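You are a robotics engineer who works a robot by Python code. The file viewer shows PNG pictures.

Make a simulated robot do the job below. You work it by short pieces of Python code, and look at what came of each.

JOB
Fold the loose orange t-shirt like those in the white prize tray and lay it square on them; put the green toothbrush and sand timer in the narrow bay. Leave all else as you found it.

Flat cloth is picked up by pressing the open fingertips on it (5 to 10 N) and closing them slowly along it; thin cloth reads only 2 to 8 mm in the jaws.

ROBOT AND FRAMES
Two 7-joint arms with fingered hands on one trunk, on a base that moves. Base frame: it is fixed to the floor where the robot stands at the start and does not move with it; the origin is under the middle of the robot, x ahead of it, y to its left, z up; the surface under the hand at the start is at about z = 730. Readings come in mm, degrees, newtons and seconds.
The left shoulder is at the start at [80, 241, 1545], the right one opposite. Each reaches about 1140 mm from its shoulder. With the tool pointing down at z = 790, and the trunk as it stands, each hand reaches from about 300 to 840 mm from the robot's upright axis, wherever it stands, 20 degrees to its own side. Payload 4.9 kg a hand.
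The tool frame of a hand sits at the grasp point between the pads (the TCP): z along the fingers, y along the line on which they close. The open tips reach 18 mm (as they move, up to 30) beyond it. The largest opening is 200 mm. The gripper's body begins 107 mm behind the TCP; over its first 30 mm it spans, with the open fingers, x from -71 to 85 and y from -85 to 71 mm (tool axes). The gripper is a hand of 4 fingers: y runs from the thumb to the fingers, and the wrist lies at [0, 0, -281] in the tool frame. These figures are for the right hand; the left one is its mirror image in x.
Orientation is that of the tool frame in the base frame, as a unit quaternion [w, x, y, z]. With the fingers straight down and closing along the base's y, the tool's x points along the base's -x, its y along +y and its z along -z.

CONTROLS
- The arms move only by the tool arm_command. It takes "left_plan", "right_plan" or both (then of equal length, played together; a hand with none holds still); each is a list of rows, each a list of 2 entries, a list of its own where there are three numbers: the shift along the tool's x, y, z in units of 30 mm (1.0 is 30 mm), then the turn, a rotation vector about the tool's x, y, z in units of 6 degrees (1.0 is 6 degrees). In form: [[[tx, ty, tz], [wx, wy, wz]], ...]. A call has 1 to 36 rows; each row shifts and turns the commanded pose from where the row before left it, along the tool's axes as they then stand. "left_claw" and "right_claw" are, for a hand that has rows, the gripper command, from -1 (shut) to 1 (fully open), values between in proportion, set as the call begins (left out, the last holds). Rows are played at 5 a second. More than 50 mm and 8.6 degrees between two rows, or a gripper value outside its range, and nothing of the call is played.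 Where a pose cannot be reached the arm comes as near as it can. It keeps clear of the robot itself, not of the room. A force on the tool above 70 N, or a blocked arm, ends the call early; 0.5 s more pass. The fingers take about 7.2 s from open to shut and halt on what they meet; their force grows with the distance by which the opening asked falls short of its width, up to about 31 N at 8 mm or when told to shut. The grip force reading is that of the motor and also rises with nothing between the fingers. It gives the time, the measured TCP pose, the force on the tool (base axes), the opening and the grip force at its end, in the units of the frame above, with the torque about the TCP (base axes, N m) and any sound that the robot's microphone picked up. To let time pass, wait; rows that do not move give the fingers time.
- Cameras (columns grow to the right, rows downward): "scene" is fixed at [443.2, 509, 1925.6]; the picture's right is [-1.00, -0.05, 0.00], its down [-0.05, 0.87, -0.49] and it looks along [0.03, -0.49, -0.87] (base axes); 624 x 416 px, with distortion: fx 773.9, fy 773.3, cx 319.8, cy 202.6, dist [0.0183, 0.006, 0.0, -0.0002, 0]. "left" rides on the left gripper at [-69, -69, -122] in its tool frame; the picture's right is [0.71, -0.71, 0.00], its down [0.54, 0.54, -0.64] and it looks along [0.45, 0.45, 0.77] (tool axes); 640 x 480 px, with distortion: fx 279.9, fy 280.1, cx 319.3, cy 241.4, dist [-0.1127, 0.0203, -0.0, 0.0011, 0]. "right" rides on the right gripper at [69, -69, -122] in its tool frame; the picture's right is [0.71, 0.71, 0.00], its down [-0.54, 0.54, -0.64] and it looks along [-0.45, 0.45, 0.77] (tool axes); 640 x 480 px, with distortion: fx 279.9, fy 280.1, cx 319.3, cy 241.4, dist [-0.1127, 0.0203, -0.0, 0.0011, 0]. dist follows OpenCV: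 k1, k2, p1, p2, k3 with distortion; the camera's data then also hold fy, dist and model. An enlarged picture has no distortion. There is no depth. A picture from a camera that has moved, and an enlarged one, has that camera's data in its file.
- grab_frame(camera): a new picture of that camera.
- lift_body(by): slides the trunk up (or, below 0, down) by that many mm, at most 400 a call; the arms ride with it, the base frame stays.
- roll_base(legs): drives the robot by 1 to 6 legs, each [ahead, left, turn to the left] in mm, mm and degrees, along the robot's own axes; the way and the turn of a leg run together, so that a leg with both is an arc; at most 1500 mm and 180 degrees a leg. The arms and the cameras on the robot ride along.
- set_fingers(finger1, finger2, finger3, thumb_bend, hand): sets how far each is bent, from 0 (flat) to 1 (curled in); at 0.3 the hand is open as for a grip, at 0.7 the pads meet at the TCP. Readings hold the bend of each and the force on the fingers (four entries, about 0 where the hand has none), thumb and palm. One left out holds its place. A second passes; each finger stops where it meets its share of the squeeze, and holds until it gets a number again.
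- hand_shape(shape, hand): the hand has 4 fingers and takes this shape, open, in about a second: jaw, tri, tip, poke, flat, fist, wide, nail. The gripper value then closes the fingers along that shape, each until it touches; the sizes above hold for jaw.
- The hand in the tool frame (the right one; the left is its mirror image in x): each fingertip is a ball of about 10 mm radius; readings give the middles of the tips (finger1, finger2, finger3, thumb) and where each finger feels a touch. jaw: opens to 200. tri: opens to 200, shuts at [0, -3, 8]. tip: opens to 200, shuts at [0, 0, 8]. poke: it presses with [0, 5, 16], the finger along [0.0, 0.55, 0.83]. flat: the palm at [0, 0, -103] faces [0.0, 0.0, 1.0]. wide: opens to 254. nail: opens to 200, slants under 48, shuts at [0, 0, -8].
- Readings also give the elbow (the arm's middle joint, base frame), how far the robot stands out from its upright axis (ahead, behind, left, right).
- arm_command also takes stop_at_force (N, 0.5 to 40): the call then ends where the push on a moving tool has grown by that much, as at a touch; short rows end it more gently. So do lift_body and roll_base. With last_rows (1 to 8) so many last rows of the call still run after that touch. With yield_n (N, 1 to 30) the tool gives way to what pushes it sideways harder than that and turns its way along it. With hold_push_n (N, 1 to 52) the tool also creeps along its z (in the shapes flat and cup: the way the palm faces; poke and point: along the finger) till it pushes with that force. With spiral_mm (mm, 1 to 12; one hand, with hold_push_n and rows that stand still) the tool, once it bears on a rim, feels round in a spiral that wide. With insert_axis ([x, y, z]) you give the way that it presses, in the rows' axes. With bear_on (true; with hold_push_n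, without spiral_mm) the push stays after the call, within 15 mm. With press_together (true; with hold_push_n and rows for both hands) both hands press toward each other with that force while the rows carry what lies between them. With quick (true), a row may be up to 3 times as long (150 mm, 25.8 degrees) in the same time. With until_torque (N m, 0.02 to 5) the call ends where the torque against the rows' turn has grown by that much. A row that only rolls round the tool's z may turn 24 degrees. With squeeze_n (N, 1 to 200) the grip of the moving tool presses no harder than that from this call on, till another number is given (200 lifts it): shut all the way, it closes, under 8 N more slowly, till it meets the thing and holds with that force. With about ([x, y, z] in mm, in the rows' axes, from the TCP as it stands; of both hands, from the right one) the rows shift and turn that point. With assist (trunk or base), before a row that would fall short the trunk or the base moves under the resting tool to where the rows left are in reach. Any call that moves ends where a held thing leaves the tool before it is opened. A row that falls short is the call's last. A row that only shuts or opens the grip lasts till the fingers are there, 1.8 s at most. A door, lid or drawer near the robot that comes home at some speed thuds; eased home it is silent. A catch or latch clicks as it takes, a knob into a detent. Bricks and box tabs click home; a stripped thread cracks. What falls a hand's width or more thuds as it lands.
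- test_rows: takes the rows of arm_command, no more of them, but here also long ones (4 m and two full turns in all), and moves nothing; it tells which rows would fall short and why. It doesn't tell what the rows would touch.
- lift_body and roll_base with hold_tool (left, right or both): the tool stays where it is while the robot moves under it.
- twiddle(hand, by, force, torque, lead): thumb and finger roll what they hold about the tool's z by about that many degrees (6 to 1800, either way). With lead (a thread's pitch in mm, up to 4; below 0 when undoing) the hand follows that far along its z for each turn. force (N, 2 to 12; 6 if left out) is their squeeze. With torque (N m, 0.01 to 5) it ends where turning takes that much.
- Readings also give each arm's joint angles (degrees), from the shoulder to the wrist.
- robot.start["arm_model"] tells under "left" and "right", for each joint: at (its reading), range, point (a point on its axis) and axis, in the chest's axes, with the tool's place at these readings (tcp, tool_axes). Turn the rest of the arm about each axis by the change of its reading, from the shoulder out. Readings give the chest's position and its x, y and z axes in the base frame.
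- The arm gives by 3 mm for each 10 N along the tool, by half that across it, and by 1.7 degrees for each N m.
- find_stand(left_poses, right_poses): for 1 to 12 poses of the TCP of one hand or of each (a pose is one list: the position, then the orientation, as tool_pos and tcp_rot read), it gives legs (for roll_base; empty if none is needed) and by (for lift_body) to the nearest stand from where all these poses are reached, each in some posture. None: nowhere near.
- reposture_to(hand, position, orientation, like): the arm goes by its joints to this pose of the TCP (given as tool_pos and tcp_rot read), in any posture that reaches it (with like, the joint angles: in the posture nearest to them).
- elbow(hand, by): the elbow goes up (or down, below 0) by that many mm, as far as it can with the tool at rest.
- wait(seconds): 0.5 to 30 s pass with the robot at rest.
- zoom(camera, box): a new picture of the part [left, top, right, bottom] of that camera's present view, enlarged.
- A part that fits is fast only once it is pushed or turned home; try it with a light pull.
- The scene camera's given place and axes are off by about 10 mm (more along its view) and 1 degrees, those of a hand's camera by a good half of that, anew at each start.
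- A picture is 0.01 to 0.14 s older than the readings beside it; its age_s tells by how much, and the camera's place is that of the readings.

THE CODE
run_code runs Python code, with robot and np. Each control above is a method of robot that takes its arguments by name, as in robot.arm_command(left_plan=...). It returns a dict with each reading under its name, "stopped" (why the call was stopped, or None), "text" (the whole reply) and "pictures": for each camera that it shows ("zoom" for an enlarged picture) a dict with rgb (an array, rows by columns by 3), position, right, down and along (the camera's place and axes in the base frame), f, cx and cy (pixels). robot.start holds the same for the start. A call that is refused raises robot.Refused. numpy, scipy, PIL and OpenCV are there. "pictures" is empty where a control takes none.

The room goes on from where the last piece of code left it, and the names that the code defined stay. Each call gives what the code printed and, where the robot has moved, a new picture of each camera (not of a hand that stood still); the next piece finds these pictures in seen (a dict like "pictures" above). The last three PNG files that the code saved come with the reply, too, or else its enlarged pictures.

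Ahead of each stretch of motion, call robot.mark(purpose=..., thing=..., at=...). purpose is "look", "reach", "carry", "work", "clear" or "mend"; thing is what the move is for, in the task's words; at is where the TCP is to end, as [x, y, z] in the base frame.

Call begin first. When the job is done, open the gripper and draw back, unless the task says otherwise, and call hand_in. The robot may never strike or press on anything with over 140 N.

Request:
begin()

```text
The code runs in /workdir/runs/start0.
t: 0.0
left_tool_pos: [613.2, 358.0, 889.8]
left_tcp_rot: [0.0, 0.0, 1.0, 0.001]
left_ft_force: [0.0, 0.0, 0.0]
left_wrist_torque: [0.0, 0.0, 0.0]
left_finger_gap: 200.0
left_grip_force: 0.1
left_shape: jaw
left_bend: [0.3, 0.3, 0.3, 0.3]
left_finger forces: [0.1, 0.0, 0.0, 0.0, 0.0, 0.0]
left_fingertips: [[-109.9, 0.5, 8.4], [0.2, 109.4, 8.0], [110.0, -0.4, 7.8], [-0.1, -109.9, 7.9]]
left_joint angles: [8.1, 11.6, 5.2, 92.1, -1.1, -103.4, 76.5]
left_elbow: [209.0, 263.0, 1116.0]
right_tool_pos: [641.1, -219.6, 990.3]
right_tcp_rot: [0.0, 0.0, 1.0, 0.0]
right_ft_force: [0.0, 0.0, 0.0]
right_wrist_torque: [0.0, 0.0, 0.0]
right_finger_gap: 200.0
right_grip_force: 0.1
right_shape: jaw
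right_bend: [0.3, 0.3, 0.3, 0.3]
right_finger forces: [0.0, 0.1, 0.1, 0.1, 0.0, 0.0]
right_fingertips: [[109.2, -0.5, 8.1], [0.0, 109.3, 7.8], [-109.5, -0.1, 7.9], [0.0, -110.1, 8.2]]
right_joint angles: [52.6, 48.6, -89.0, 99.5, 48.9, -96.9, -46.1]
right_elbow: [317.0, -483.0, 1250.0]
trunk travel left (down, up): [-563.0, 277.0]
robot x, y, heading: [-1.2, 2.5, 0.2]
stands out: [760.0, 300.0, 480.0, 580.0]
chest position: [6.2, -0.6, 1545.1]
chest axes: [[1.0, -0.0001, -0.004], [0.0001, 1.0, 0.0004], [0.004, -0.0004, 1.0]]
at 0 s; pictures: scene, right, left
```

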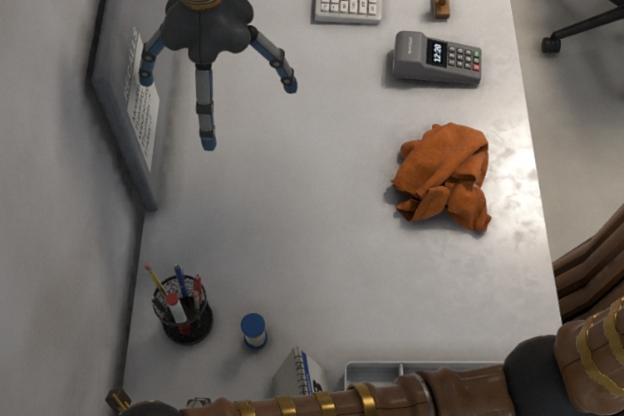

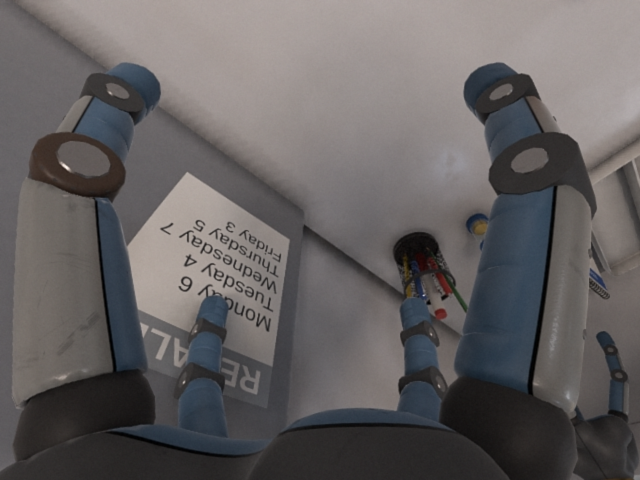

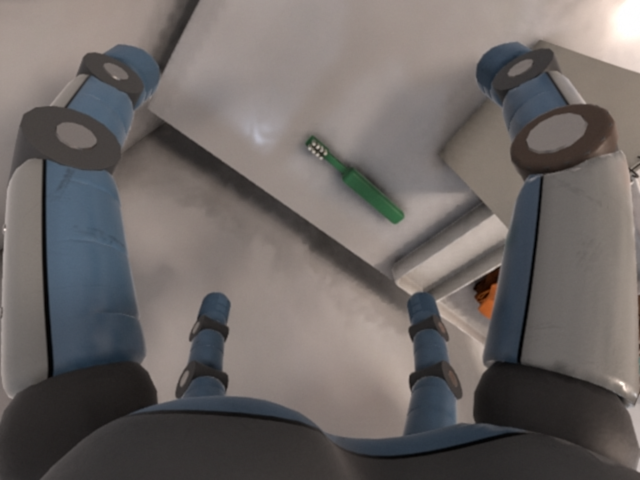

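```python
import numpy as np, cv2, json
from PIL import Image
print(robot.start.keys())
for k,v in robot.start['pictures'].items():
    print(k, {kk:(vv if kk!='rgb' else vv.shape) for kk,vv in v.items()})
print(robot.start['arm_model'])
print([m for m in dir(robot) if not m.startswith('_')])
def save(rgb,name,scale=1):
    im=Image.fromarray(np.asarray(rgb).astype(np.uint8))
    if scale!=1: im=im.resize((int(im.width*scale),int(im.height*scale)),Image.LANCZOS)
    im.save(name)
for k,v in robot.start['pictures'].items():
    save(v['rgb'],f's0_{k}.png',2)
```

```text
dict_keys(['stopped', 'text', 't', 'left_tool_pos', 'left_tcp_rot', 'left_ft_force', 'left_wrist_torque', 'left_finger_gap', 'left_grip_force', 'left_shape', 'left_bend', 'left_finger forces', 'left_fingertips', 'left_joint angles', 'left_elbow', 'right_tool_pos', 'right_tcp_rot', 'right_ft_force', 'right_wrist_torque', 'right_finger_gap', 'right_grip_force', 'right_shape', 'right_bend', 'right_finger forces', 'right_fingertips', 'right_joint angles', 'right_elbow', 'trunk travel left (down, up)', 'robot x, y, heading', 'stands out', 'chest position', 'chest axes', 'pictures', 'arm_model'])
scene {'position': array([ 443.2,  509. , 1925.6]), 'right': array([-0.9985, -0.0539,  0.    ]), 'down': array([-0.0471,  0.8723, -0.4867]), 'along': array([ 0.0262, -0.486 , -0.8736]), 'f': 773.9, 'cx': 319.8, 'cy': 202.6, 'fy': 773.3, 'dist': array([ 0.0183,  0.006 ,  0.    , -0.0002,  0.    ]), 'model': 'radial', 'age_s': 0.104, 'rgb': (416, 624, 3)}
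right {'position': array([ 572.3, -288.2, 1112.7]), 'right': array([-0.7064,  0.7078, -0.0008]), 'down': array([0.5419, 0.5415, 0.6428]), 'along': array([ 0.4554,  0.4537, -0.766 ]), 'f': 279.9, 'cx': 319.3, 'cy': 241.4, 'fy': 280.1, 'dist': array([-0.1127,  0.0203, -0.    ,  0.0011,  0.    ]), 'model': 'radial', 'age_s': 0.107, 'rgb': (480, 640, 3)}
left {'position': array([ 683.4,  289.9, 1011.6]), 'right': array([-0.7079, -0.7063, -0.0021]), 'down': array([-0.5421,  0.5414,  0.6427]), 'along': array([-0.4528,  0.4561, -0.7661]), 'f': 279.9, 'cx': 319.3, 'cy': 241.4, 'fy': 280.1, 'dist': array([-0.1127,  0.0203, -0.    ,  0.0011,  0.    ]), 'model': 'radial', 'age_s': 0.086, 'rgb': (480, 640, 3)}
{'left': {'at': [8.1, 11.63, 5.22, 92.08, -1.1, -103.41, 76.49], 'range': [[-107.0, 107.0], [-66.0, 124.0], [-147.0, 147.0], [2.0, 147.0], [-164.0, 164.0], [-115.0, 115.0], [-172.0, 172.0]], 'point': [[73.4, 241.5, 110.7], [73.8, 241.5, 0.4], [101.1, 245.3, -130.9], [204.2, 263.5, -428.8], [338.8, 294.9, -437.3], [603.8, 358.4, -370.0], [604.3, 358.5, -440.0]], 'axis': [[-0.004, 0.0004, 1.0], [0.1408, -0.99, 0.0009], [-0.2034, -0.028, 0.9787], [0.2284, -0.9734, 0.0196], [-0.944, -0.2264, -0.2399], [0.2329, -0.9725, 0.001], [-0.0082, -0.0009, 1.0]], 'slides': [False, False, False, False, False, False, False], 'tcp': [606.1, 358.7, -650.7], 'tool_axes': [[-1.0, 0.0008, -0.0082], [0.0008, 1.0, 0.0009], [0.0082, 0.0009, -1.0]]}, 'right': {'at': [52.61, 48.61, -88.98, 99.49, 48.94, -96.91, -46.1], 'range': [[-107.0, 107.0], [-66.0, 124.0], [-147.0, 147.0], [2.0, 147.0], [-164.0, 164.0], [-115.0, 115.0], [-172.0, 172.0]], 'point': [[73.4, -240.3, 110.8], [73.8, -240.4, 0.5], [135.3, -320.4, -87.9], [311.9, -482.3, -293.6], [430.5, -411.7, -303.9], [631.2, -218.6, -268.9], [631.7, -218.6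, -338.9]], 'axis': [[0.004, -0.0004, -1.0], [-0.7945, -0.6072, -0.003], [0.4582, -0.5963, -0.6592], [0.3843, -0.5358, 0.7518], [0.715, 0.6879, 0.1248], [0.6928, -0.7211, 0.0056], [0.0072, -0.0009, -1.0]], 'slides': [False, False, False, False, False, False, False], 'tcp': [633.2, -218.8, -549.6], 'tool_axes': [[-1.0, 0.0007, -0.0072], [0.0007, 1.0, -0.0009], [0.0072, -0.0009, -1.0]]}}
['Refused', 'start']
at 0 s; pictures: s0_scene.png, s0_right.png, s0_left.png
```

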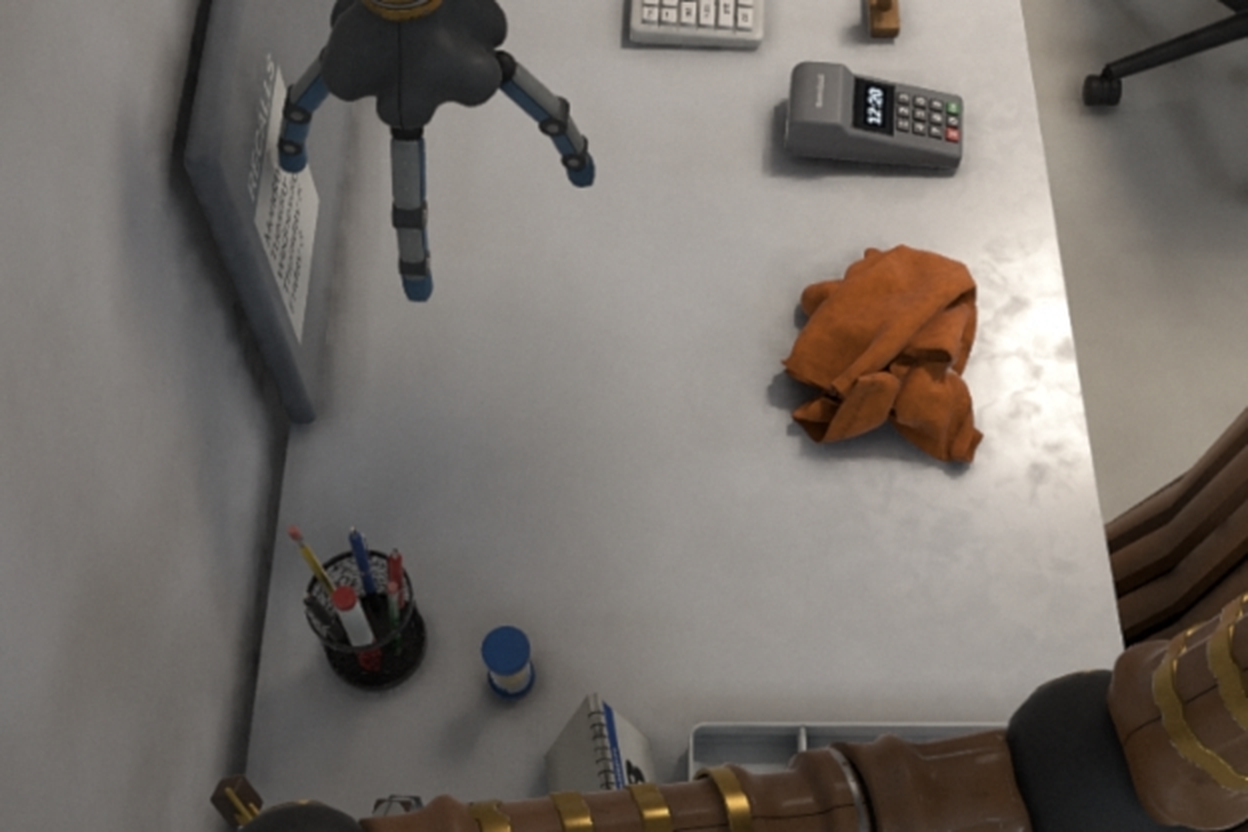

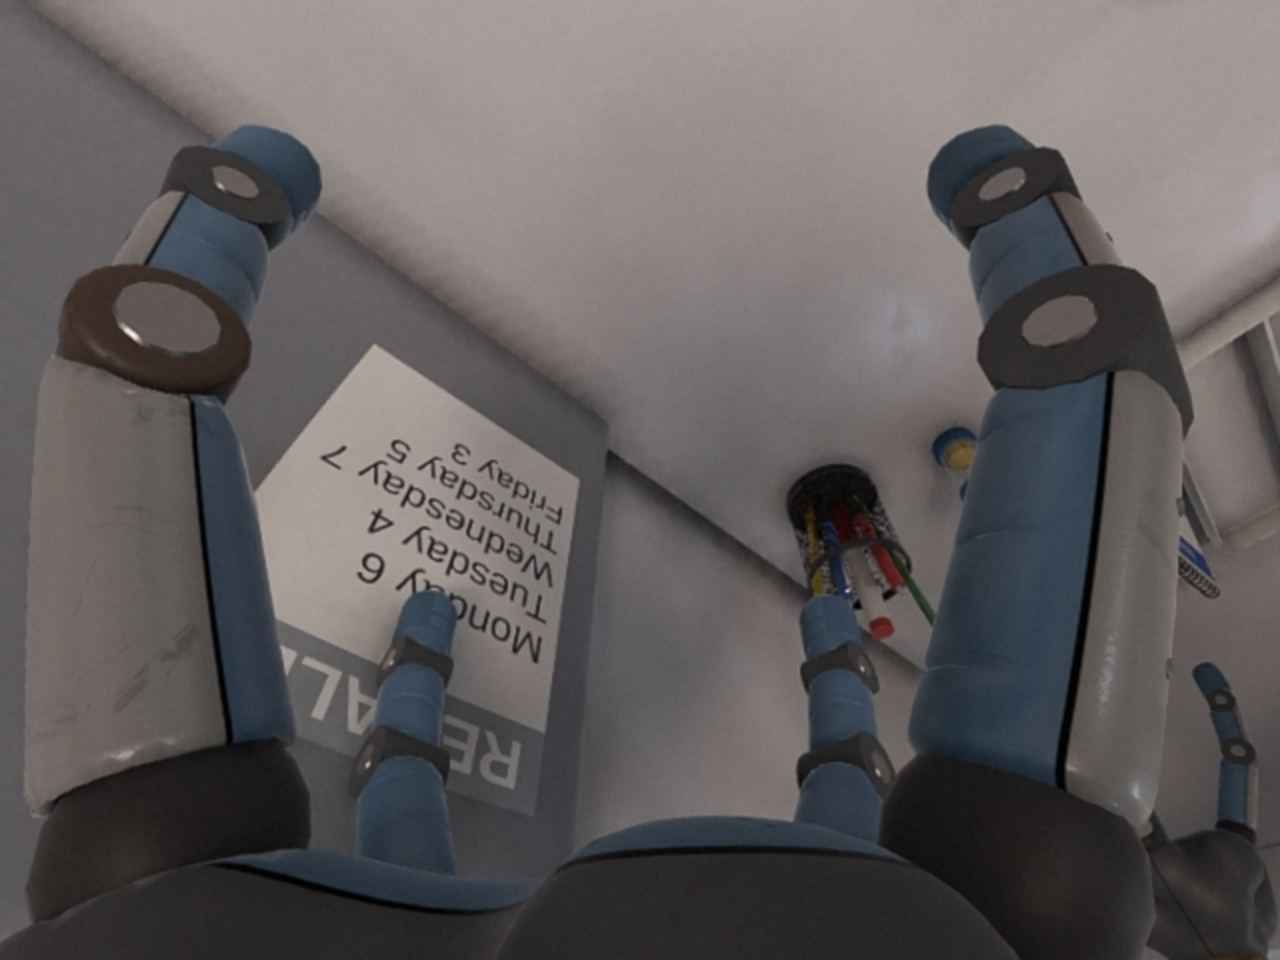

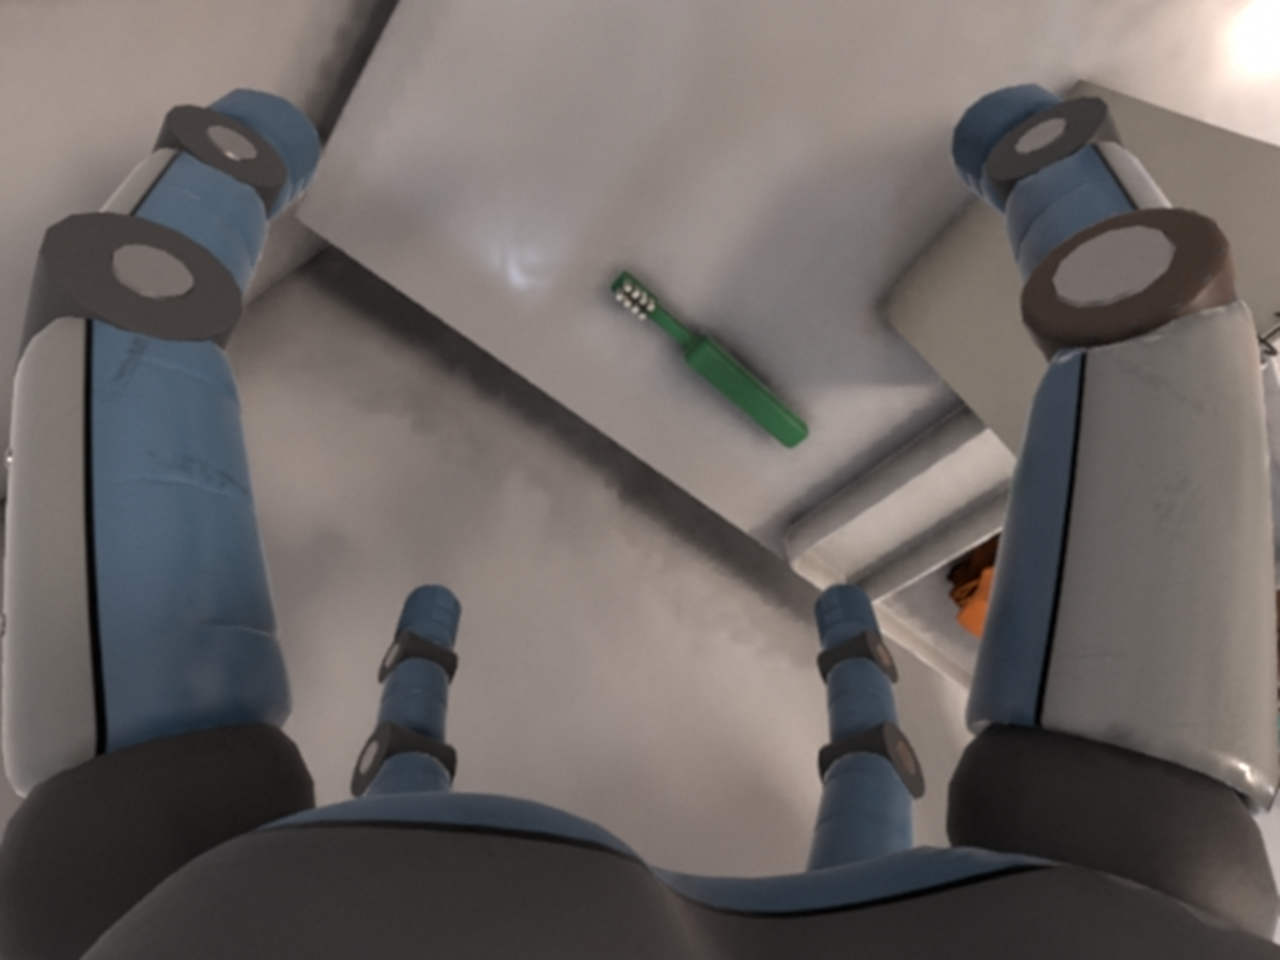

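```python
from scipy.spatial.transform import Rotation as Rot
def K_of(p): return np.array([[p['f'],0,p['cx']],[0,p.get('fy',p['f']),p['cy']],[0,0,1.]])
def D_of(p):
    d=p.get('dist',None)
    return np.zeros(5) if d is None else np.array(d,float)
def R_of(p): return np.array([p['right'],p['down'],p['along']],float)  # base->cam
def ray(p,uv):
    uv=np.array(uv,float).reshape(-1,1,2)
    n=cv2.undistortPointsIter(uv,K_of(p),D_of(p),None,None,(cv2.TERM_CRITERIA_COUNT|cv2.TERM_CRITERIA_EPS,100,1e-9)).reshape(-1,2)
    d=np.c_[n,np.ones(len(n))]@R_of(p)
    return d/np.linalg.norm(d,axis=1,keepdims=True)
def onz(p,uv,z=730.):
    d=ray(p,uv); o=np.array(p['position'],float)
    t=(z-o[2])/d[:,2]
    return o+d*t[:,None]
def proj(p,X):
    X=np.array(X,float).reshape(-1,3)
    c=(X-np.array(p['position']))@R_of(p).T
    uv,_=cv2.projectPoints(c.reshape(-1,1,3),np.zeros(3),np.zeros(3),K_of(p),D_of(p))
    return uv.reshape(-1,2)
def tri(obs):
    A=np.zeros((3,3));b=np.zeros(3)
    for p,uv in obs:
        d=ray(p,uv)[0];o=np.array(p['position'],float)
        M=np.eye(3)-np.outer(d,d);A+=M;b+=M@o
    X=np.linalg.solve(A,b)
    return X,[float(np.linalg.norm(np.cross(X-np.array(p['position']),ray(p,uv)[0]))) for p,uv in obs]
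def ortho(p,x0,x1,y0,y1,z=730.,s=1.5,grid=50,name=None):
    # top view: up = +x, left = +y
    H=int((x1-x0)*s);W=int((y1-y0)*s)
    xs=x1-(np.arange(H)+.5)/s; ys=y1-(np.arange(W)+.5)/s
    X,Y=np.meshgrid(xs,ys,indexing='ij')
    P=np.stack([X,Y,np.full_like(X,z)],-1).reshape(-1,3)
    c=(P-np.array(p['position']))@R_of(p).T
    ok=c[:,2]>1
    zz=np.where(ok,c[:,2],1)
    a=c[:,0]/zz;b=c[:,1]/zz;r2=a*a+b*b
    k=D_of(p);rad=1+k[0]*r2+k[1]*r2*r2+k[4]*r2**3
    ad=a*rad+2*k[2]*a*b+k[3]*(r2+2*a*a);bd=b*rad+k[2]*(r2+2*b*b)+2*k[3]*a*b
    u=p['f']*ad+p['cx'];v=p.get('fy',p['f'])*bd+p['cy']
    ok&=r2<4.5
    u[~ok]=-9;v[~ok]=-9
    im=cv2.remap(np.ascontiguousarray(p['rgb']).astype(np.uint8),u.reshape(H,W).astype(np.float32),v.reshape(H,W).astype(np.float32),cv2.INTER_CUBIC)
    if grid:
        ov=im.copy()
        for x in range(int(np.ceil(x0/grid))*grid,int(x1)+1,grid):
            r=int((x1-x)*s);cv2.line(ov,(0,r),(W,r),(0,255,255),1)
        for y in range(int(np.ceil(y0/grid))*grid,int(y1)+1,grid):
            cc=int((y1-y)*s);cv2.line(ov,(cc,0),(cc,H),(0,255,255),1)
        im=cv2.addWeighted(ov,.3,im,.7,0)
        for x in range(int(np.ceil(x0/grid))*grid,int(x1)+1,grid):
            r=int((x1-x)*s);cv2.putText(im,str(x),(2,r-2),0,.42,(255,255,0),1,cv2.LINE_AA)
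        for y in range(int(np.ceil(y0/grid))*grid,int(y1)+1,grid):
            cc=int((y1-y)*s);cv2.putText(im,str(y),(cc+2,12),0,.42,(255,255,0),1,cv2.LINE_AA)
    if name: Image.fromarray(im).save(name)
    return im
S0=robot.start['pictures']
print(onz(S0['scene'],[[0,0],[624,0],[0,416],[624,416],[440,175],[255,340],[183,325]]).round())
ortho(S0['scene'],100,900,-700,300,s=1.2,name='o_scene.png')
ortho(S0['left'],100,900,0,900,s=1.2,name='o_left.png')
ortho(S0['right'],100,900,-600,600,s=1.0,name='o_right.png')
```

```text
[[1162. -598.  730.]
 [-121. -667.  730.]
 [ 946.  243.  730.]
 [  -5.  192.  730.]
 [ 266. -225.  730.]
 [ 569.  102.  730.]
 [ 689.   83.  730.]]
at 0 s; pictures: o_scene.png, o_left.png, o_right.png
```

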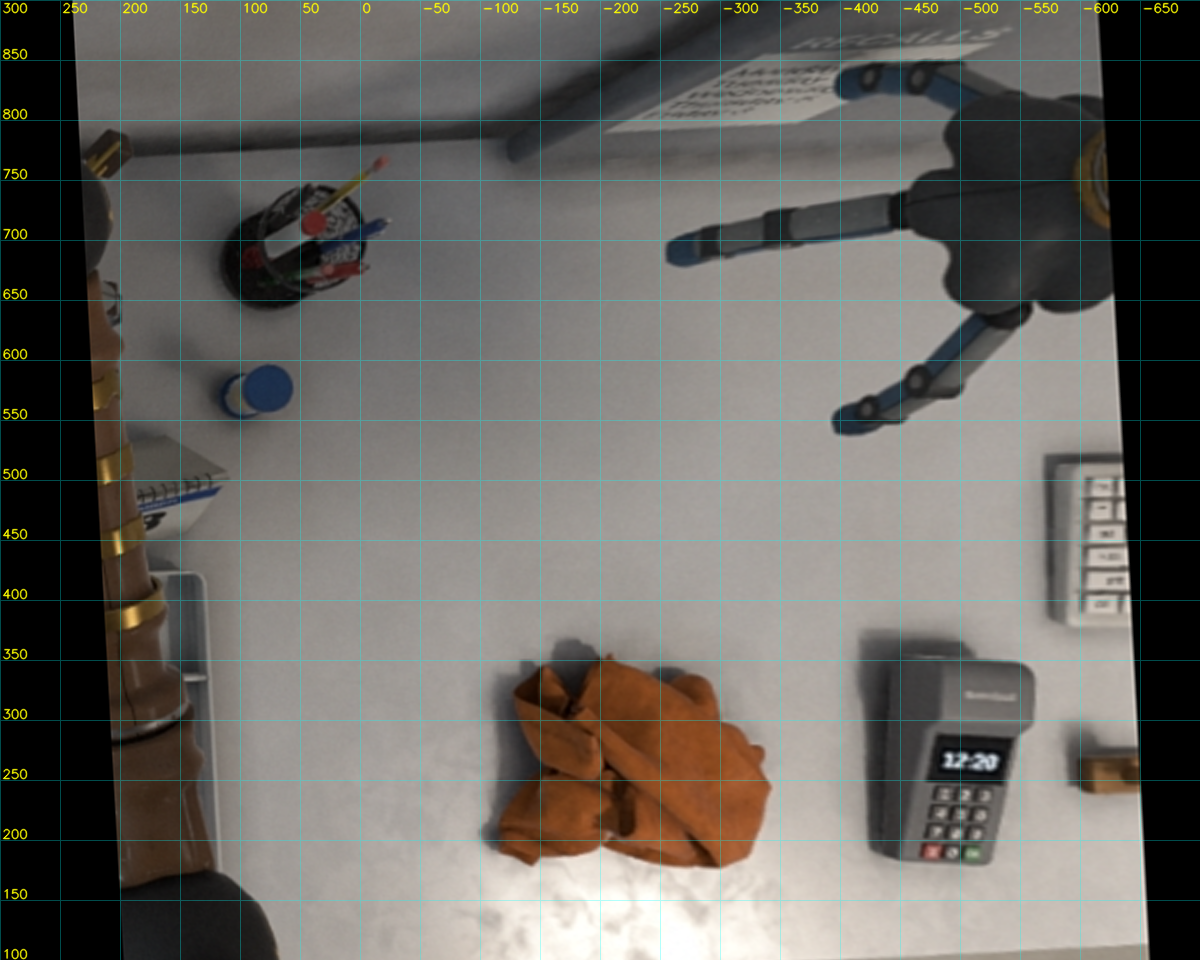

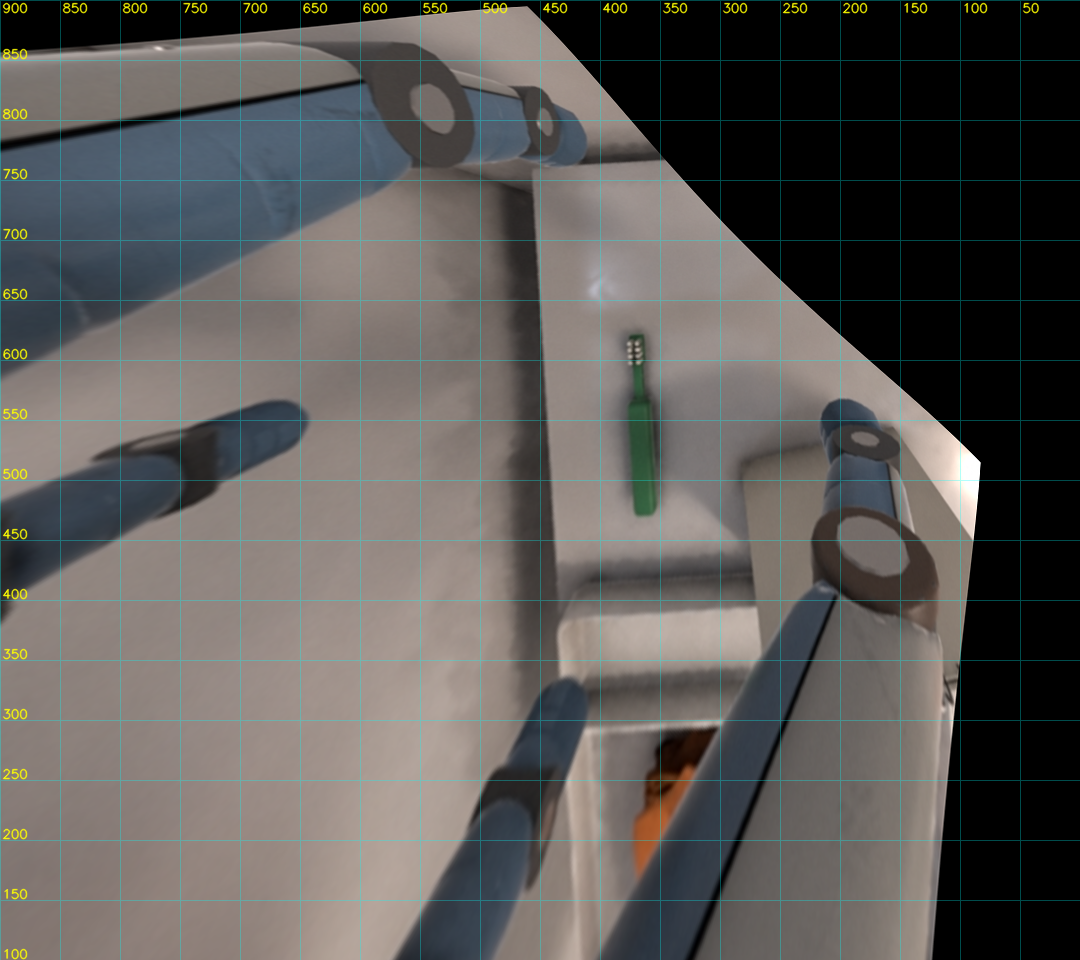

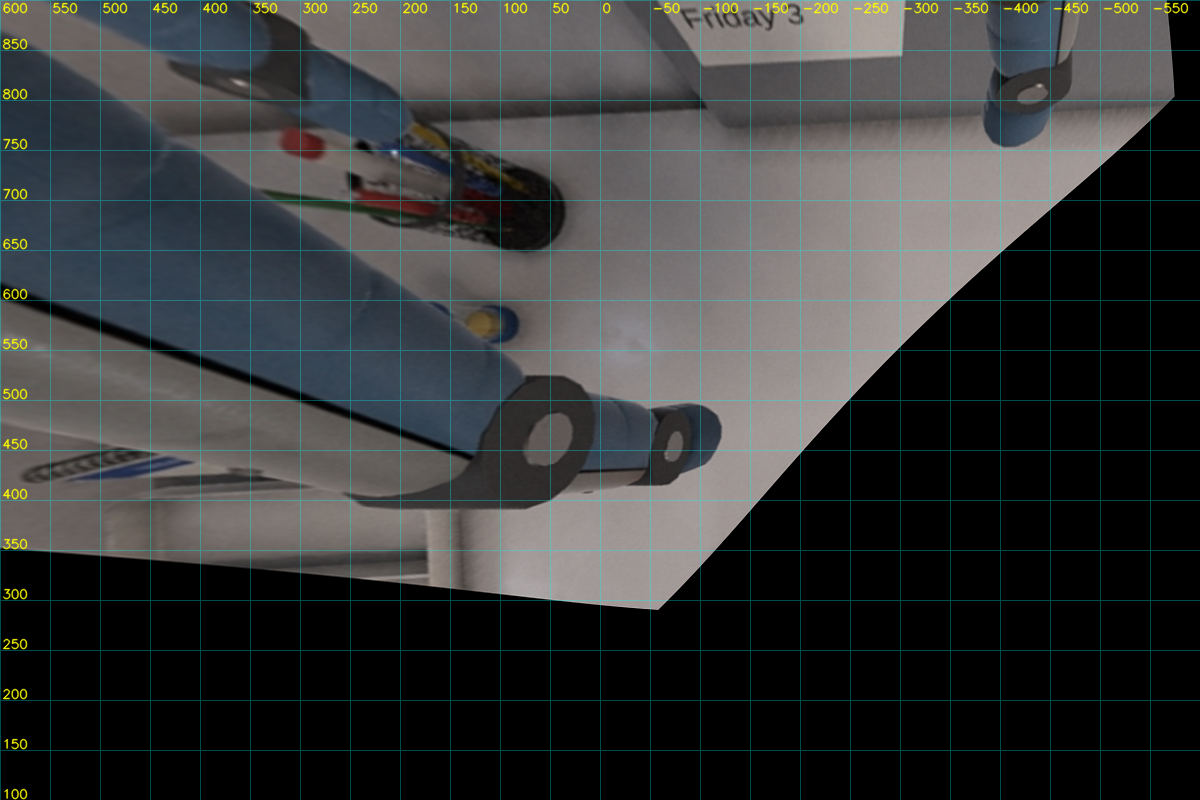

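```python
z1=robot.zoom(camera='scene',box=[370,110,520,245])
print(z1['text'])
print({k:(v if k!='rgb' else v.shape) for k,v in z1['pictures']['zoom'].items()})
Zs0=z1['pictures']['zoom']
z2=robot.zoom(camera='scene',box=[130,250,400,416]); Zs1=z2['pictures']['zoom']
z3=robot.zoom(camera='left',box=[280,100,540,360]); Zl0=z3['pictures']['zoom']
```

```text
3.06 times; it has an f, cx and cy of its own
{'position': array([ 443.2,  509. , 1925.6]), 'right': array([-0.9985, -0.0539,  0.    ]), 'down': array([-0.0471,  0.8723, -0.4867]), 'along': array([ 0.0262, -0.486 , -0.8736]), 'f': 2370.5, 'cx': -71.3, 'cy': 283.7, 'age_s': 0.104, 'rgb': (414, 624, 3)}
at 0 s; pictures: 002_zoom.png, 003_zoom.png, 004_zoom.png
```

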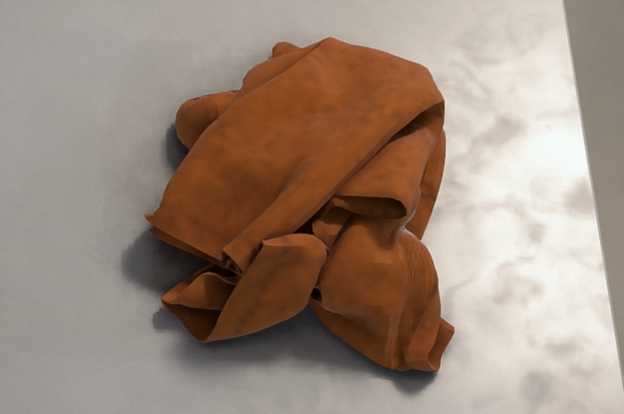

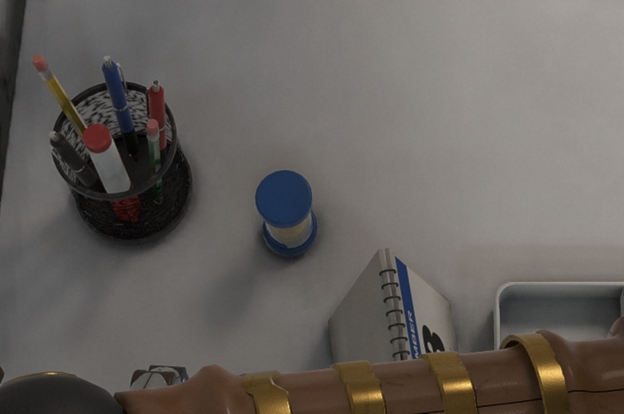

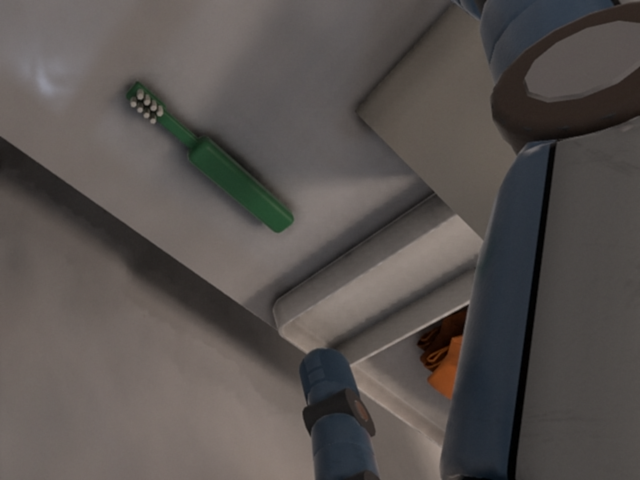

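```python
print('floor check',onz(S0['left'],[[165,125],[122,152]],0).round())
ST=dict(robot.start)
def upd(r):
    global ST
    for k,v in r.items():
        if k not in('pictures',): ST[k]=v
    return r
def q2R(q): return Rot.from_quat([q[1],q[2],q[3],q[0]])
def R2q(R):
    q=R.as_quat(); return [float(q[3]),float(q[0]),float(q[1]),float(q[2])]
def pose(h): return np.array(ST[h+'_tool_pos'],float), q2R(ST[h+'_tcp_rot'])
RD=q2R([0,0,1,0])
def down(yaw=0,tilt=0,tdir=0):
    # yaw about base z; then the fingers lean by tilt degrees toward the base direction tdir
    R=Rot.from_euler('z',yaw,degrees=True)*RD
    if tilt:
        t=np.radians(tdir); ax=np.cross([0,0,-1.],[np.cos(t),np.sin(t),0])
        R=Rot.from_rotvec(ax*np.radians(tilt))*R
    return R
def to_rows(p0,R0,ps):
    rows=[]
    for p,R in ps:
        d=R0.inv().apply(p-p0)/30; w=np.degrees((R0.inv()*R).as_rotvec())/6
        rows.append([[float(x) for x in d],[float(x) for x in w]]); p0,R0=p,R
    return rows
from scipy.interpolate import PchipInterpolator
from scipy.spatial.transform import Slerp
def dense(p0,R0,wps,smooth=True):
    P=[np.array(p0,float)];Rs=[R0]
    for w in wps:
        P.append(np.array(w[0],float));Rs.append(w[1] if w[1] is not None else Rs[-1])
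    seg=[max(np.linalg.norm(P[i+1]-P[i]),np.degrees((Rs[i].inv()*Rs[i+1]).magnitude())*5.8,1e-3) for i in range(len(P)-1)]
    s=np.r_[0,np.cumsum(seg)]
    f=PchipInterpolator(s,np.array(P)) if (smooth and len(P)>2) else (lambda t:np.array([np.interp(t,s,np.array(P)[:,k]) for k in range(3)]).T)
    sl=Slerp(s,Rot.concatenate(Rs))
    return s[-1],f,sl
def prof(n):
    v=np.ones(n)
    if n>=6: v[0]=v[-1]=.35;v[1]=v[-2]=.75
    elif n>=3: v[0]=v[-1]=.6
    return np.cumsum(v)/v.sum()
def sample(h,wps,n,smooth=True,start=None):
    p0,R0=start or pose(h);L,f,sl=dense(p0,R0,wps,smooth)
    t=np.clip(prof(n)*L,0,L*(1-1e-12));P=f(t);Rs=sl(t)
    return [(P[i],Rs[i]) for i in range(n)]
def okrows(rows): return all(np.linalg.norm(r[0])*30<49.5 and np.linalg.norm(r[1])*6<8.5 for r in rows)
def plan(left=None,right=None,step=40,n=None,smooth=True):
    W={h:w for h,w in(('left',left),('right',right)) if w is not None}
    if n is None:
        L=max(dense(*pose(h),w,smooth)[0] for h,w in W.items()); n=int(np.ceil(L/step)); n=n+(2 if n>=4 else 1 if n>=2 else 0); n=max(n,1)
    while True:
        out={h+'_plan':to_rows(*pose(h),sample(h,w,n,smooth)) for h,w in W.items()}
        if all(okrows(r) for r in out.values()): return out
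        n+=1
def brief(r=None):
    for h in('left','right'):
        p,R=pose(h)
        print(h,'p',np.round(p,1),'z',R.apply([0,0,1]).round(2),'y',R.apply([0,1,0]).round(2),'F',ST[h+'_ft_force'],'gap',ST[h+'_finger_gap'],'grip',ST[h+'_grip_force'],'J',ST[h+'_joint angles'],'elb',ST[h+'_elbow'])
    print('t',ST['t'],'stopped',ST.get('stopped'),'chest',ST.get('chest position'))
    if r is not None:
        for l in r['text'].split('\n'):
            if not any(l.startswith(k) for k in('left_','right_','t:','trunk travel','robot x','stands out','chest')): print('  >',l)
def claw(gap): return float(np.clip(gap/100-1,-1,1))
def go(left=None,right=None,step=40,n=None,smooth=True,lg=None,rg=None,hold=0,quiet=False,**kw):
    pl=plan(left,right,step,n,smooth)
    for k in pl: pl[k]=pl[k]+[[[0,0,0],[0,0,0]]]*hold
    N=len(next(iter(pl.values())))
    if lg is not None: kw['left_claw']=claw(lg)
    if rg is not None: kw['right_claw']=claw(rg)
    for i in range(0,N,36):
        r=upd(robot.arm_command(**{k:v[i:i+36] for k,v in pl.items()},**kw))
        if r['stopped']: break
    if not quiet: brief(r)
    return r
def test(left=None,right=None,**kw):
    pl=plan(left,right,**kw); r=robot.test_rows(**{k:v[:36] for k,v in pl.items()}); print(len(next(iter(pl.values()))),'rows:',r['text']); return r
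r=test(left=[([560,340,980],None),([340,220,1020],None)])
print(r.keys())
r=test(right=[([400,-180,1000],down(0))])
r=test(right=[([400,-220,1000],down(90))])
r=test(right=[([400,-220,1000],down(-90))])
```

```text
floor check [[ 876.  899.    0.]
 [ 961. 1118.    0.]]
12 rows: every row is in reach
left fingertips at the last pose, as now bent (base frame): [[449.0, 220.0, 1013.0], [339.0, 331.0, 1013.0], [229.0, 221.0, 1012.0], [339.0, 111.0, 1012.0]]
dict_keys(['stopped', 'text', 'every row is in reach', 'left fingertips at the last pose, as now bent (base frame)', 'pictures'])
9 rows: every row is in reach
right fingertips at the last pose, as now bent (base frame): [[290.0, -179.0, 993.0], [399.0, -71.0, 993.0], [508.0, -180.0, 993.0], [399.0, -290.0, 993.0]]
16 rows: every row is in reach
right fingertips at the last pose, as now bent (base frame): [[399.0, -328.0, 993.0], [290.0, -219.0, 993.0], [399.0, -110.0, 993.0], [509.0, -220.0, 993.0]]
16 rows: every row is in reach
right fingertips at the last pose, as now bent (base frame): [[399.0, -110.0, 993.0], [508.0, -220.0, 993.0], [399.0, -328.0, 993.0], [289.0, -219.0, 993.0]]
at 0 s; pictures: scene
```

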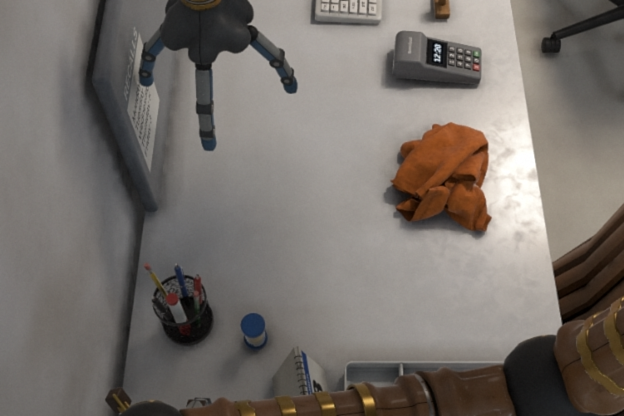

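```python
test(left=[([560,340,980],None),([320,230,1000],None)],right=[([290,-220,960],down(0))])
robot.mark(purpose='look',thing='folded t-shirts in the white prize tray, and the loose orange t-shirt',at=[320,230,1000])
r=go(left=[([560,340,980],None),([320,230,1000],down(0))],right=[([290,-220,960],down(0))])
```

```text
12 rows: every row is in reach
left fingertips at the last pose, as now bent (base frame): [[429.0, 230.0, 993.0], [319.0, 341.0, 993.0], [209.0, 231.0, 992.0], [319.0, 121.0, 992.0]]
right fingertips at the last pose, as now bent (base frame): [[180.0, -219.0, 953.0], [289.0, -110.0, 953.0], [398.0, -219.0, 953.0], [289.0, -329.0, 953.0]]
left p [ 318.4  230.7 1001.1] z [ 0.  0. -1.] y [0. 1. 0.] F [0.4, 0.2, -0.2] gap 200.0 grip 0.0 J [-85.8, 62.7, 133.4, 142.9, -40.1, -89.8, 21.8] elb [138.0, -140.0, 1315.0]
right p [ 288.8 -219.   960.3] z [-0.  0. -1.] y [ 0.  1. -0.] F [-1.3, -0.7, -1.0] gap 200.0 grip 0.0 J [88.5, 56.1, -141.6, 140.8, 31.0, -91.2, -21.6] elb [115.0, -593.0, 1269.0]
t 7.6 stopped None chest [2.9, -3.1, 1545.2]
  > left joints allow a turn about the tool's z of: [210.0, -180.0]
  > right joints allow a turn about the tool's z of: [210.0, -180.0]
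at 8 s; pictures: scene, right, left
```

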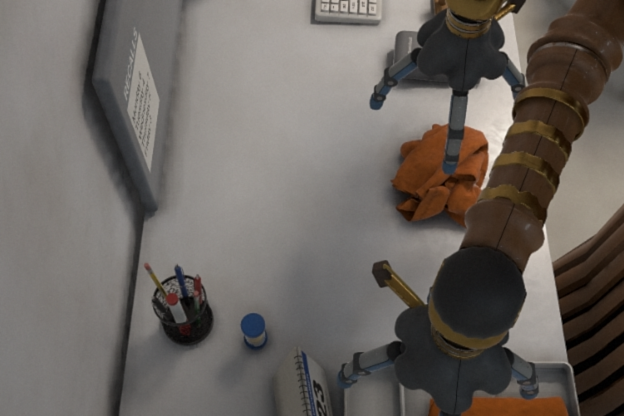

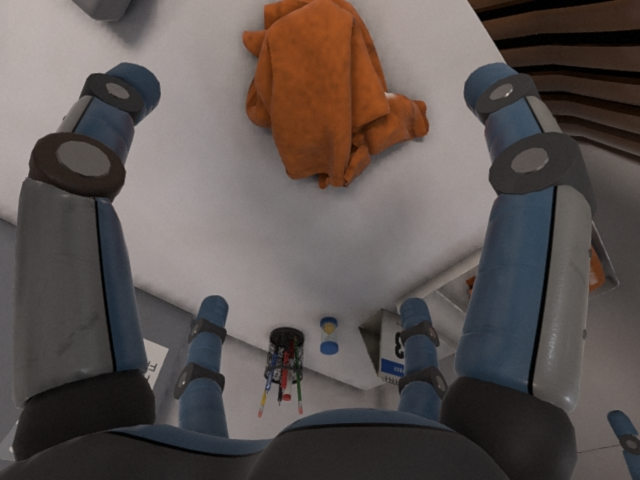

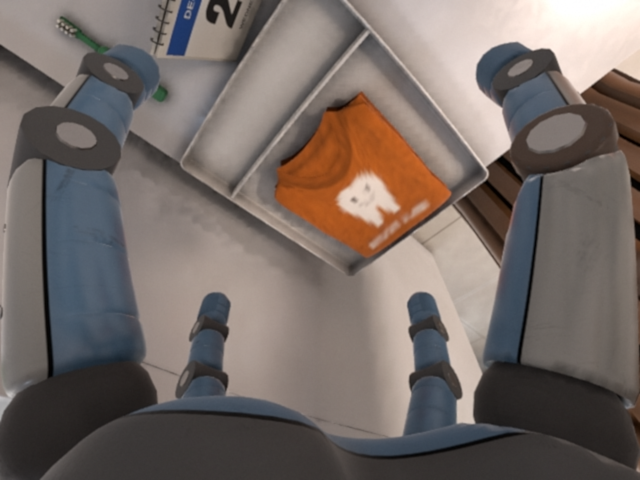

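```python
S1=dict(seen)
Zl1=robot.zoom(camera='left',box=[250,70,490,280])['pictures']['zoom']
save(Zl1['rgb'],'a.png',2)
Zr1=robot.zoom(camera='right',box=[200,0,470,200])['pictures']['zoom']
save(Zr1['rgb'],'b.png',2)
Zl1b=robot.zoom(camera='left',box=[140,0,520,290])['pictures']['zoom']
ortho(Zl1b,80,480,80,480,z=770,s=2.5,name='c.png')
```

```text
at 8 s; pictures: a.png, b.png, c.png
```

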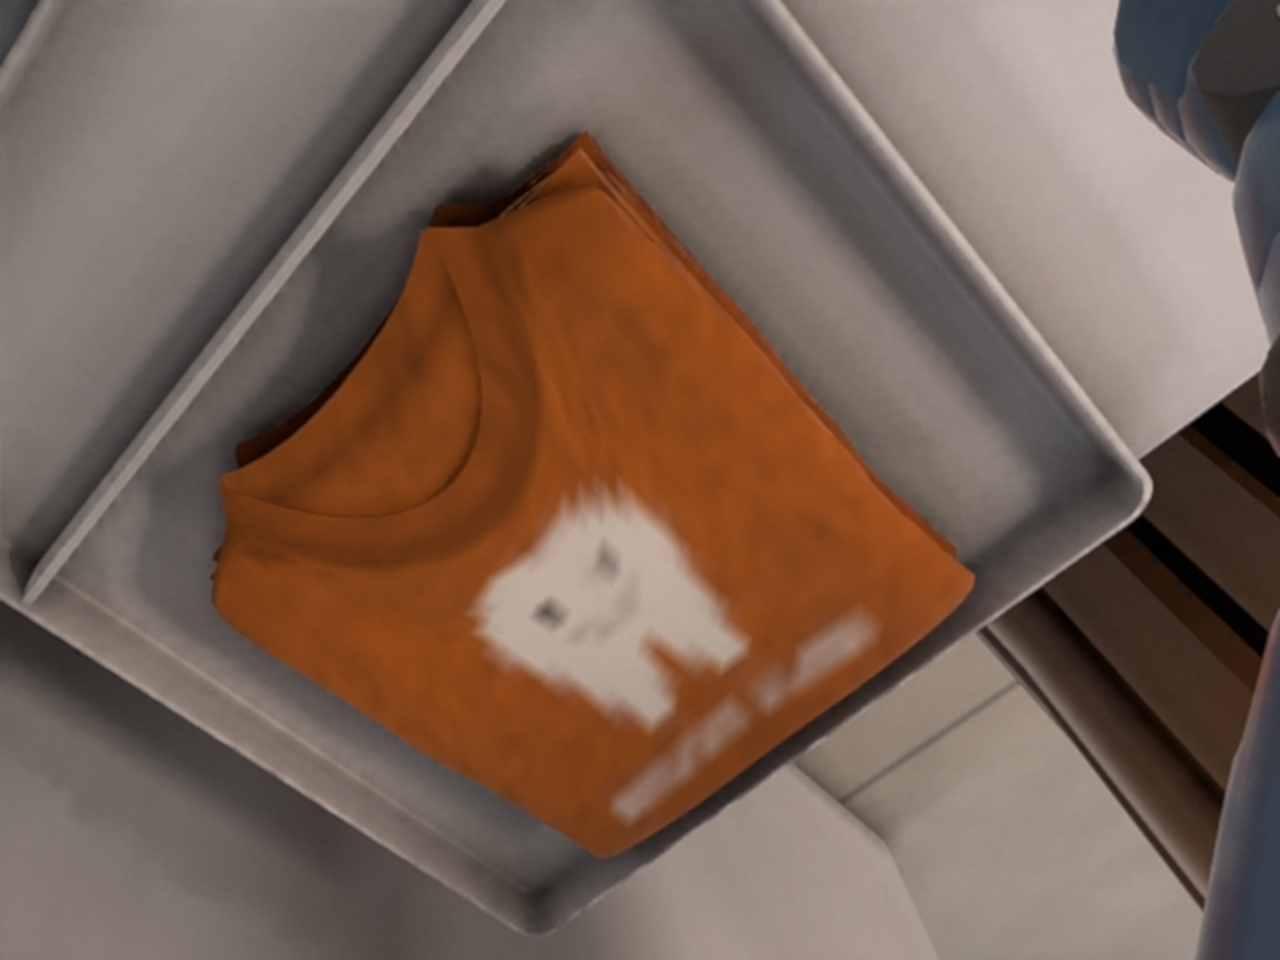

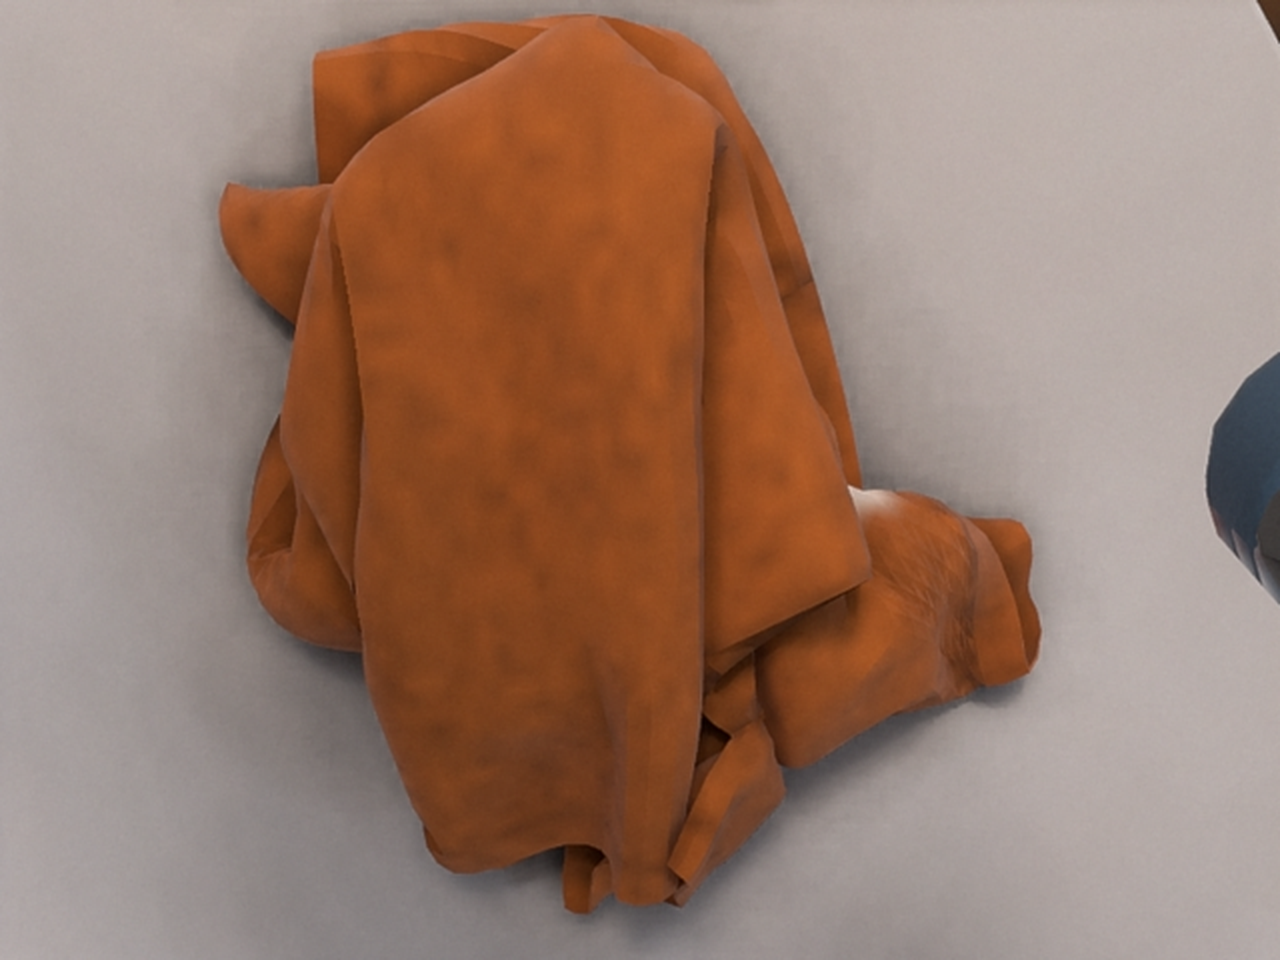

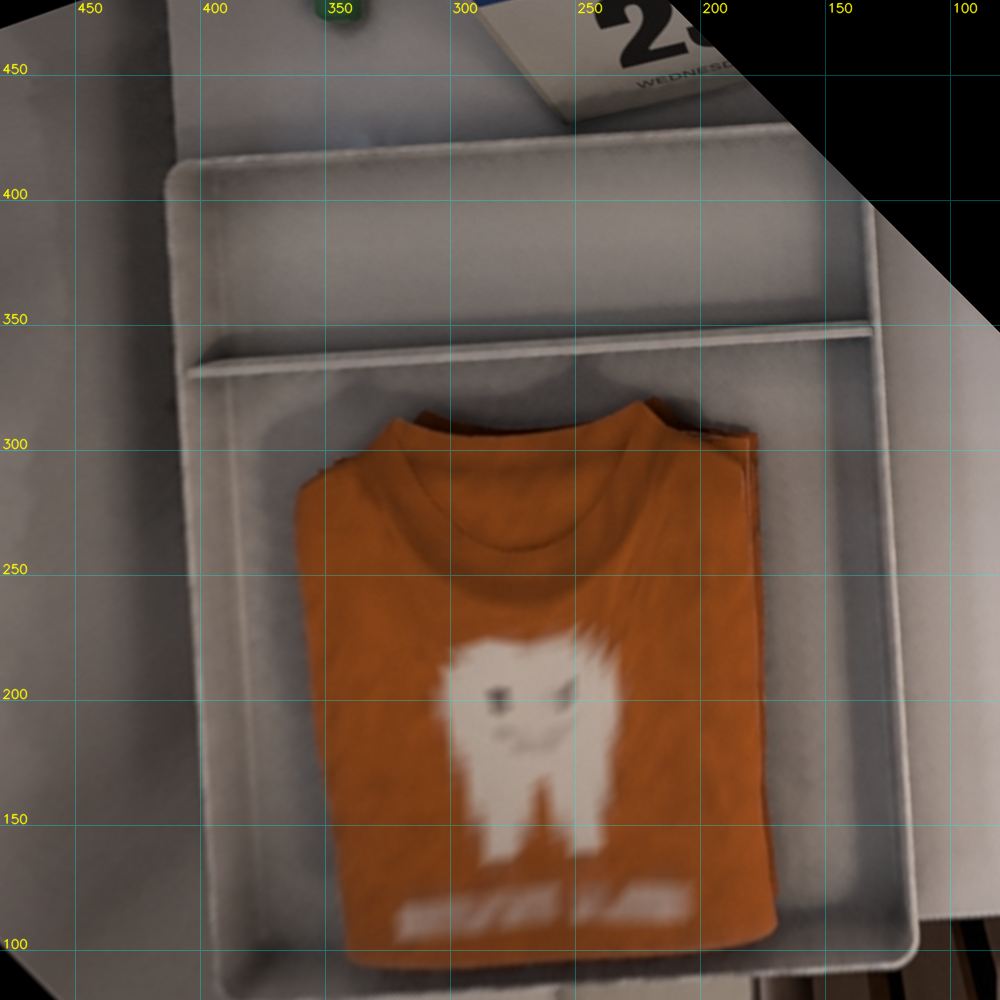

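```python
def tips(h,st=None):
    st=st or ST
    p=np.array(st[h+'_tool_pos'],float);R=q2R(st[h+'_tcp_rot'])
    return p+R.apply(np.array(st[h+'_fingertips'],float))
def overlay(p,pts,rad=10,scale=2,col=(0,255,0)):
    im=np.array(Image.fromarray(np.asarray(p['rgb']).astype(np.uint8)).resize((p['rgb'].shape[1]*scale,p['rgb'].shape[0]*scale),Image.LANCZOS))
    for X in pts:
        u=proj(p,X)[0];d=np.dot(np.array(X)-p['position'],p['along'])
        if d<=0: continue
        c=(int((u[0]+.5)*scale),int((u[1]+.5)*scale))
        if abs(c[0])>1e4 or abs(c[1])>1e4: continue
        cv2.circle(im,c,max(2,int(rad*p['f']/d*scale)),col,1,cv2.LINE_AA)
    return im
Za=robot.zoom(camera='scene',box=[350,60,550,193])['pictures']['zoom']
Zb=robot.zoom(camera='scene',box=[320,256,560,416])['pictures']['zoom']
Image.fromarray(overlay(Za,tips('right'))).save('a.png')
Image.fromarray(overlay(Zb,tips('left'))).save('b.png')
Image.fromarray(overlay(S0['scene'],tips('right',robot.start),scale=4)[:800,400:1400]).save('c.png')
print(tips('right'),proj(Za,tips('right'))*2+1)
print(tips('left'),proj(Zb,tips('left'))*2+1)
print(tips('right',robot.start),(proj(S0['scene'],tips('right',robot.start))+.5)*4-[400,0])
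ST1=dict(ST)
```

```text
[[ 179.58323683 -219.28158324  952.41841676]
 [ 289.00299959 -109.700203    952.499797  ]
 [ 398.28356203 -219.31898356  952.18101644]
 [ 288.56340047 -329.0997634   952.1002366 ]] [[1032.62010679  287.92548784]
 [ 602.35506955  641.27445162]
 [ 152.18111912  249.98264475]
 [ 582.34337865  -72.26184067]]
[[428.3        231.21679898 992.7010168 ]
 [318.2        340.11578118 993.31881578]
 [208.4        230.31560078 993.2992156 ]
 [318.5        120.81601978 992.98021602]] [[ 129.71483226  620.89291069]
 [ 604.32082083 1125.30616987]
 [1062.63543935  665.83148732]
 [ 586.2847805   210.08307327]]
[[ 531.9 -220.1  982.2]
 [ 641.1 -110.3  982.5]
 [ 750.6 -219.7  982.4]
 [ 641.1 -329.7  982.1]] [[751.96152529 337.98604981]
 [431.06723783 564.46102398]
 [181.55966993 313.38914115]
 [499.29729552 107.04831758]]
at 8 s; pictures: a.png, b.png, c.png
```

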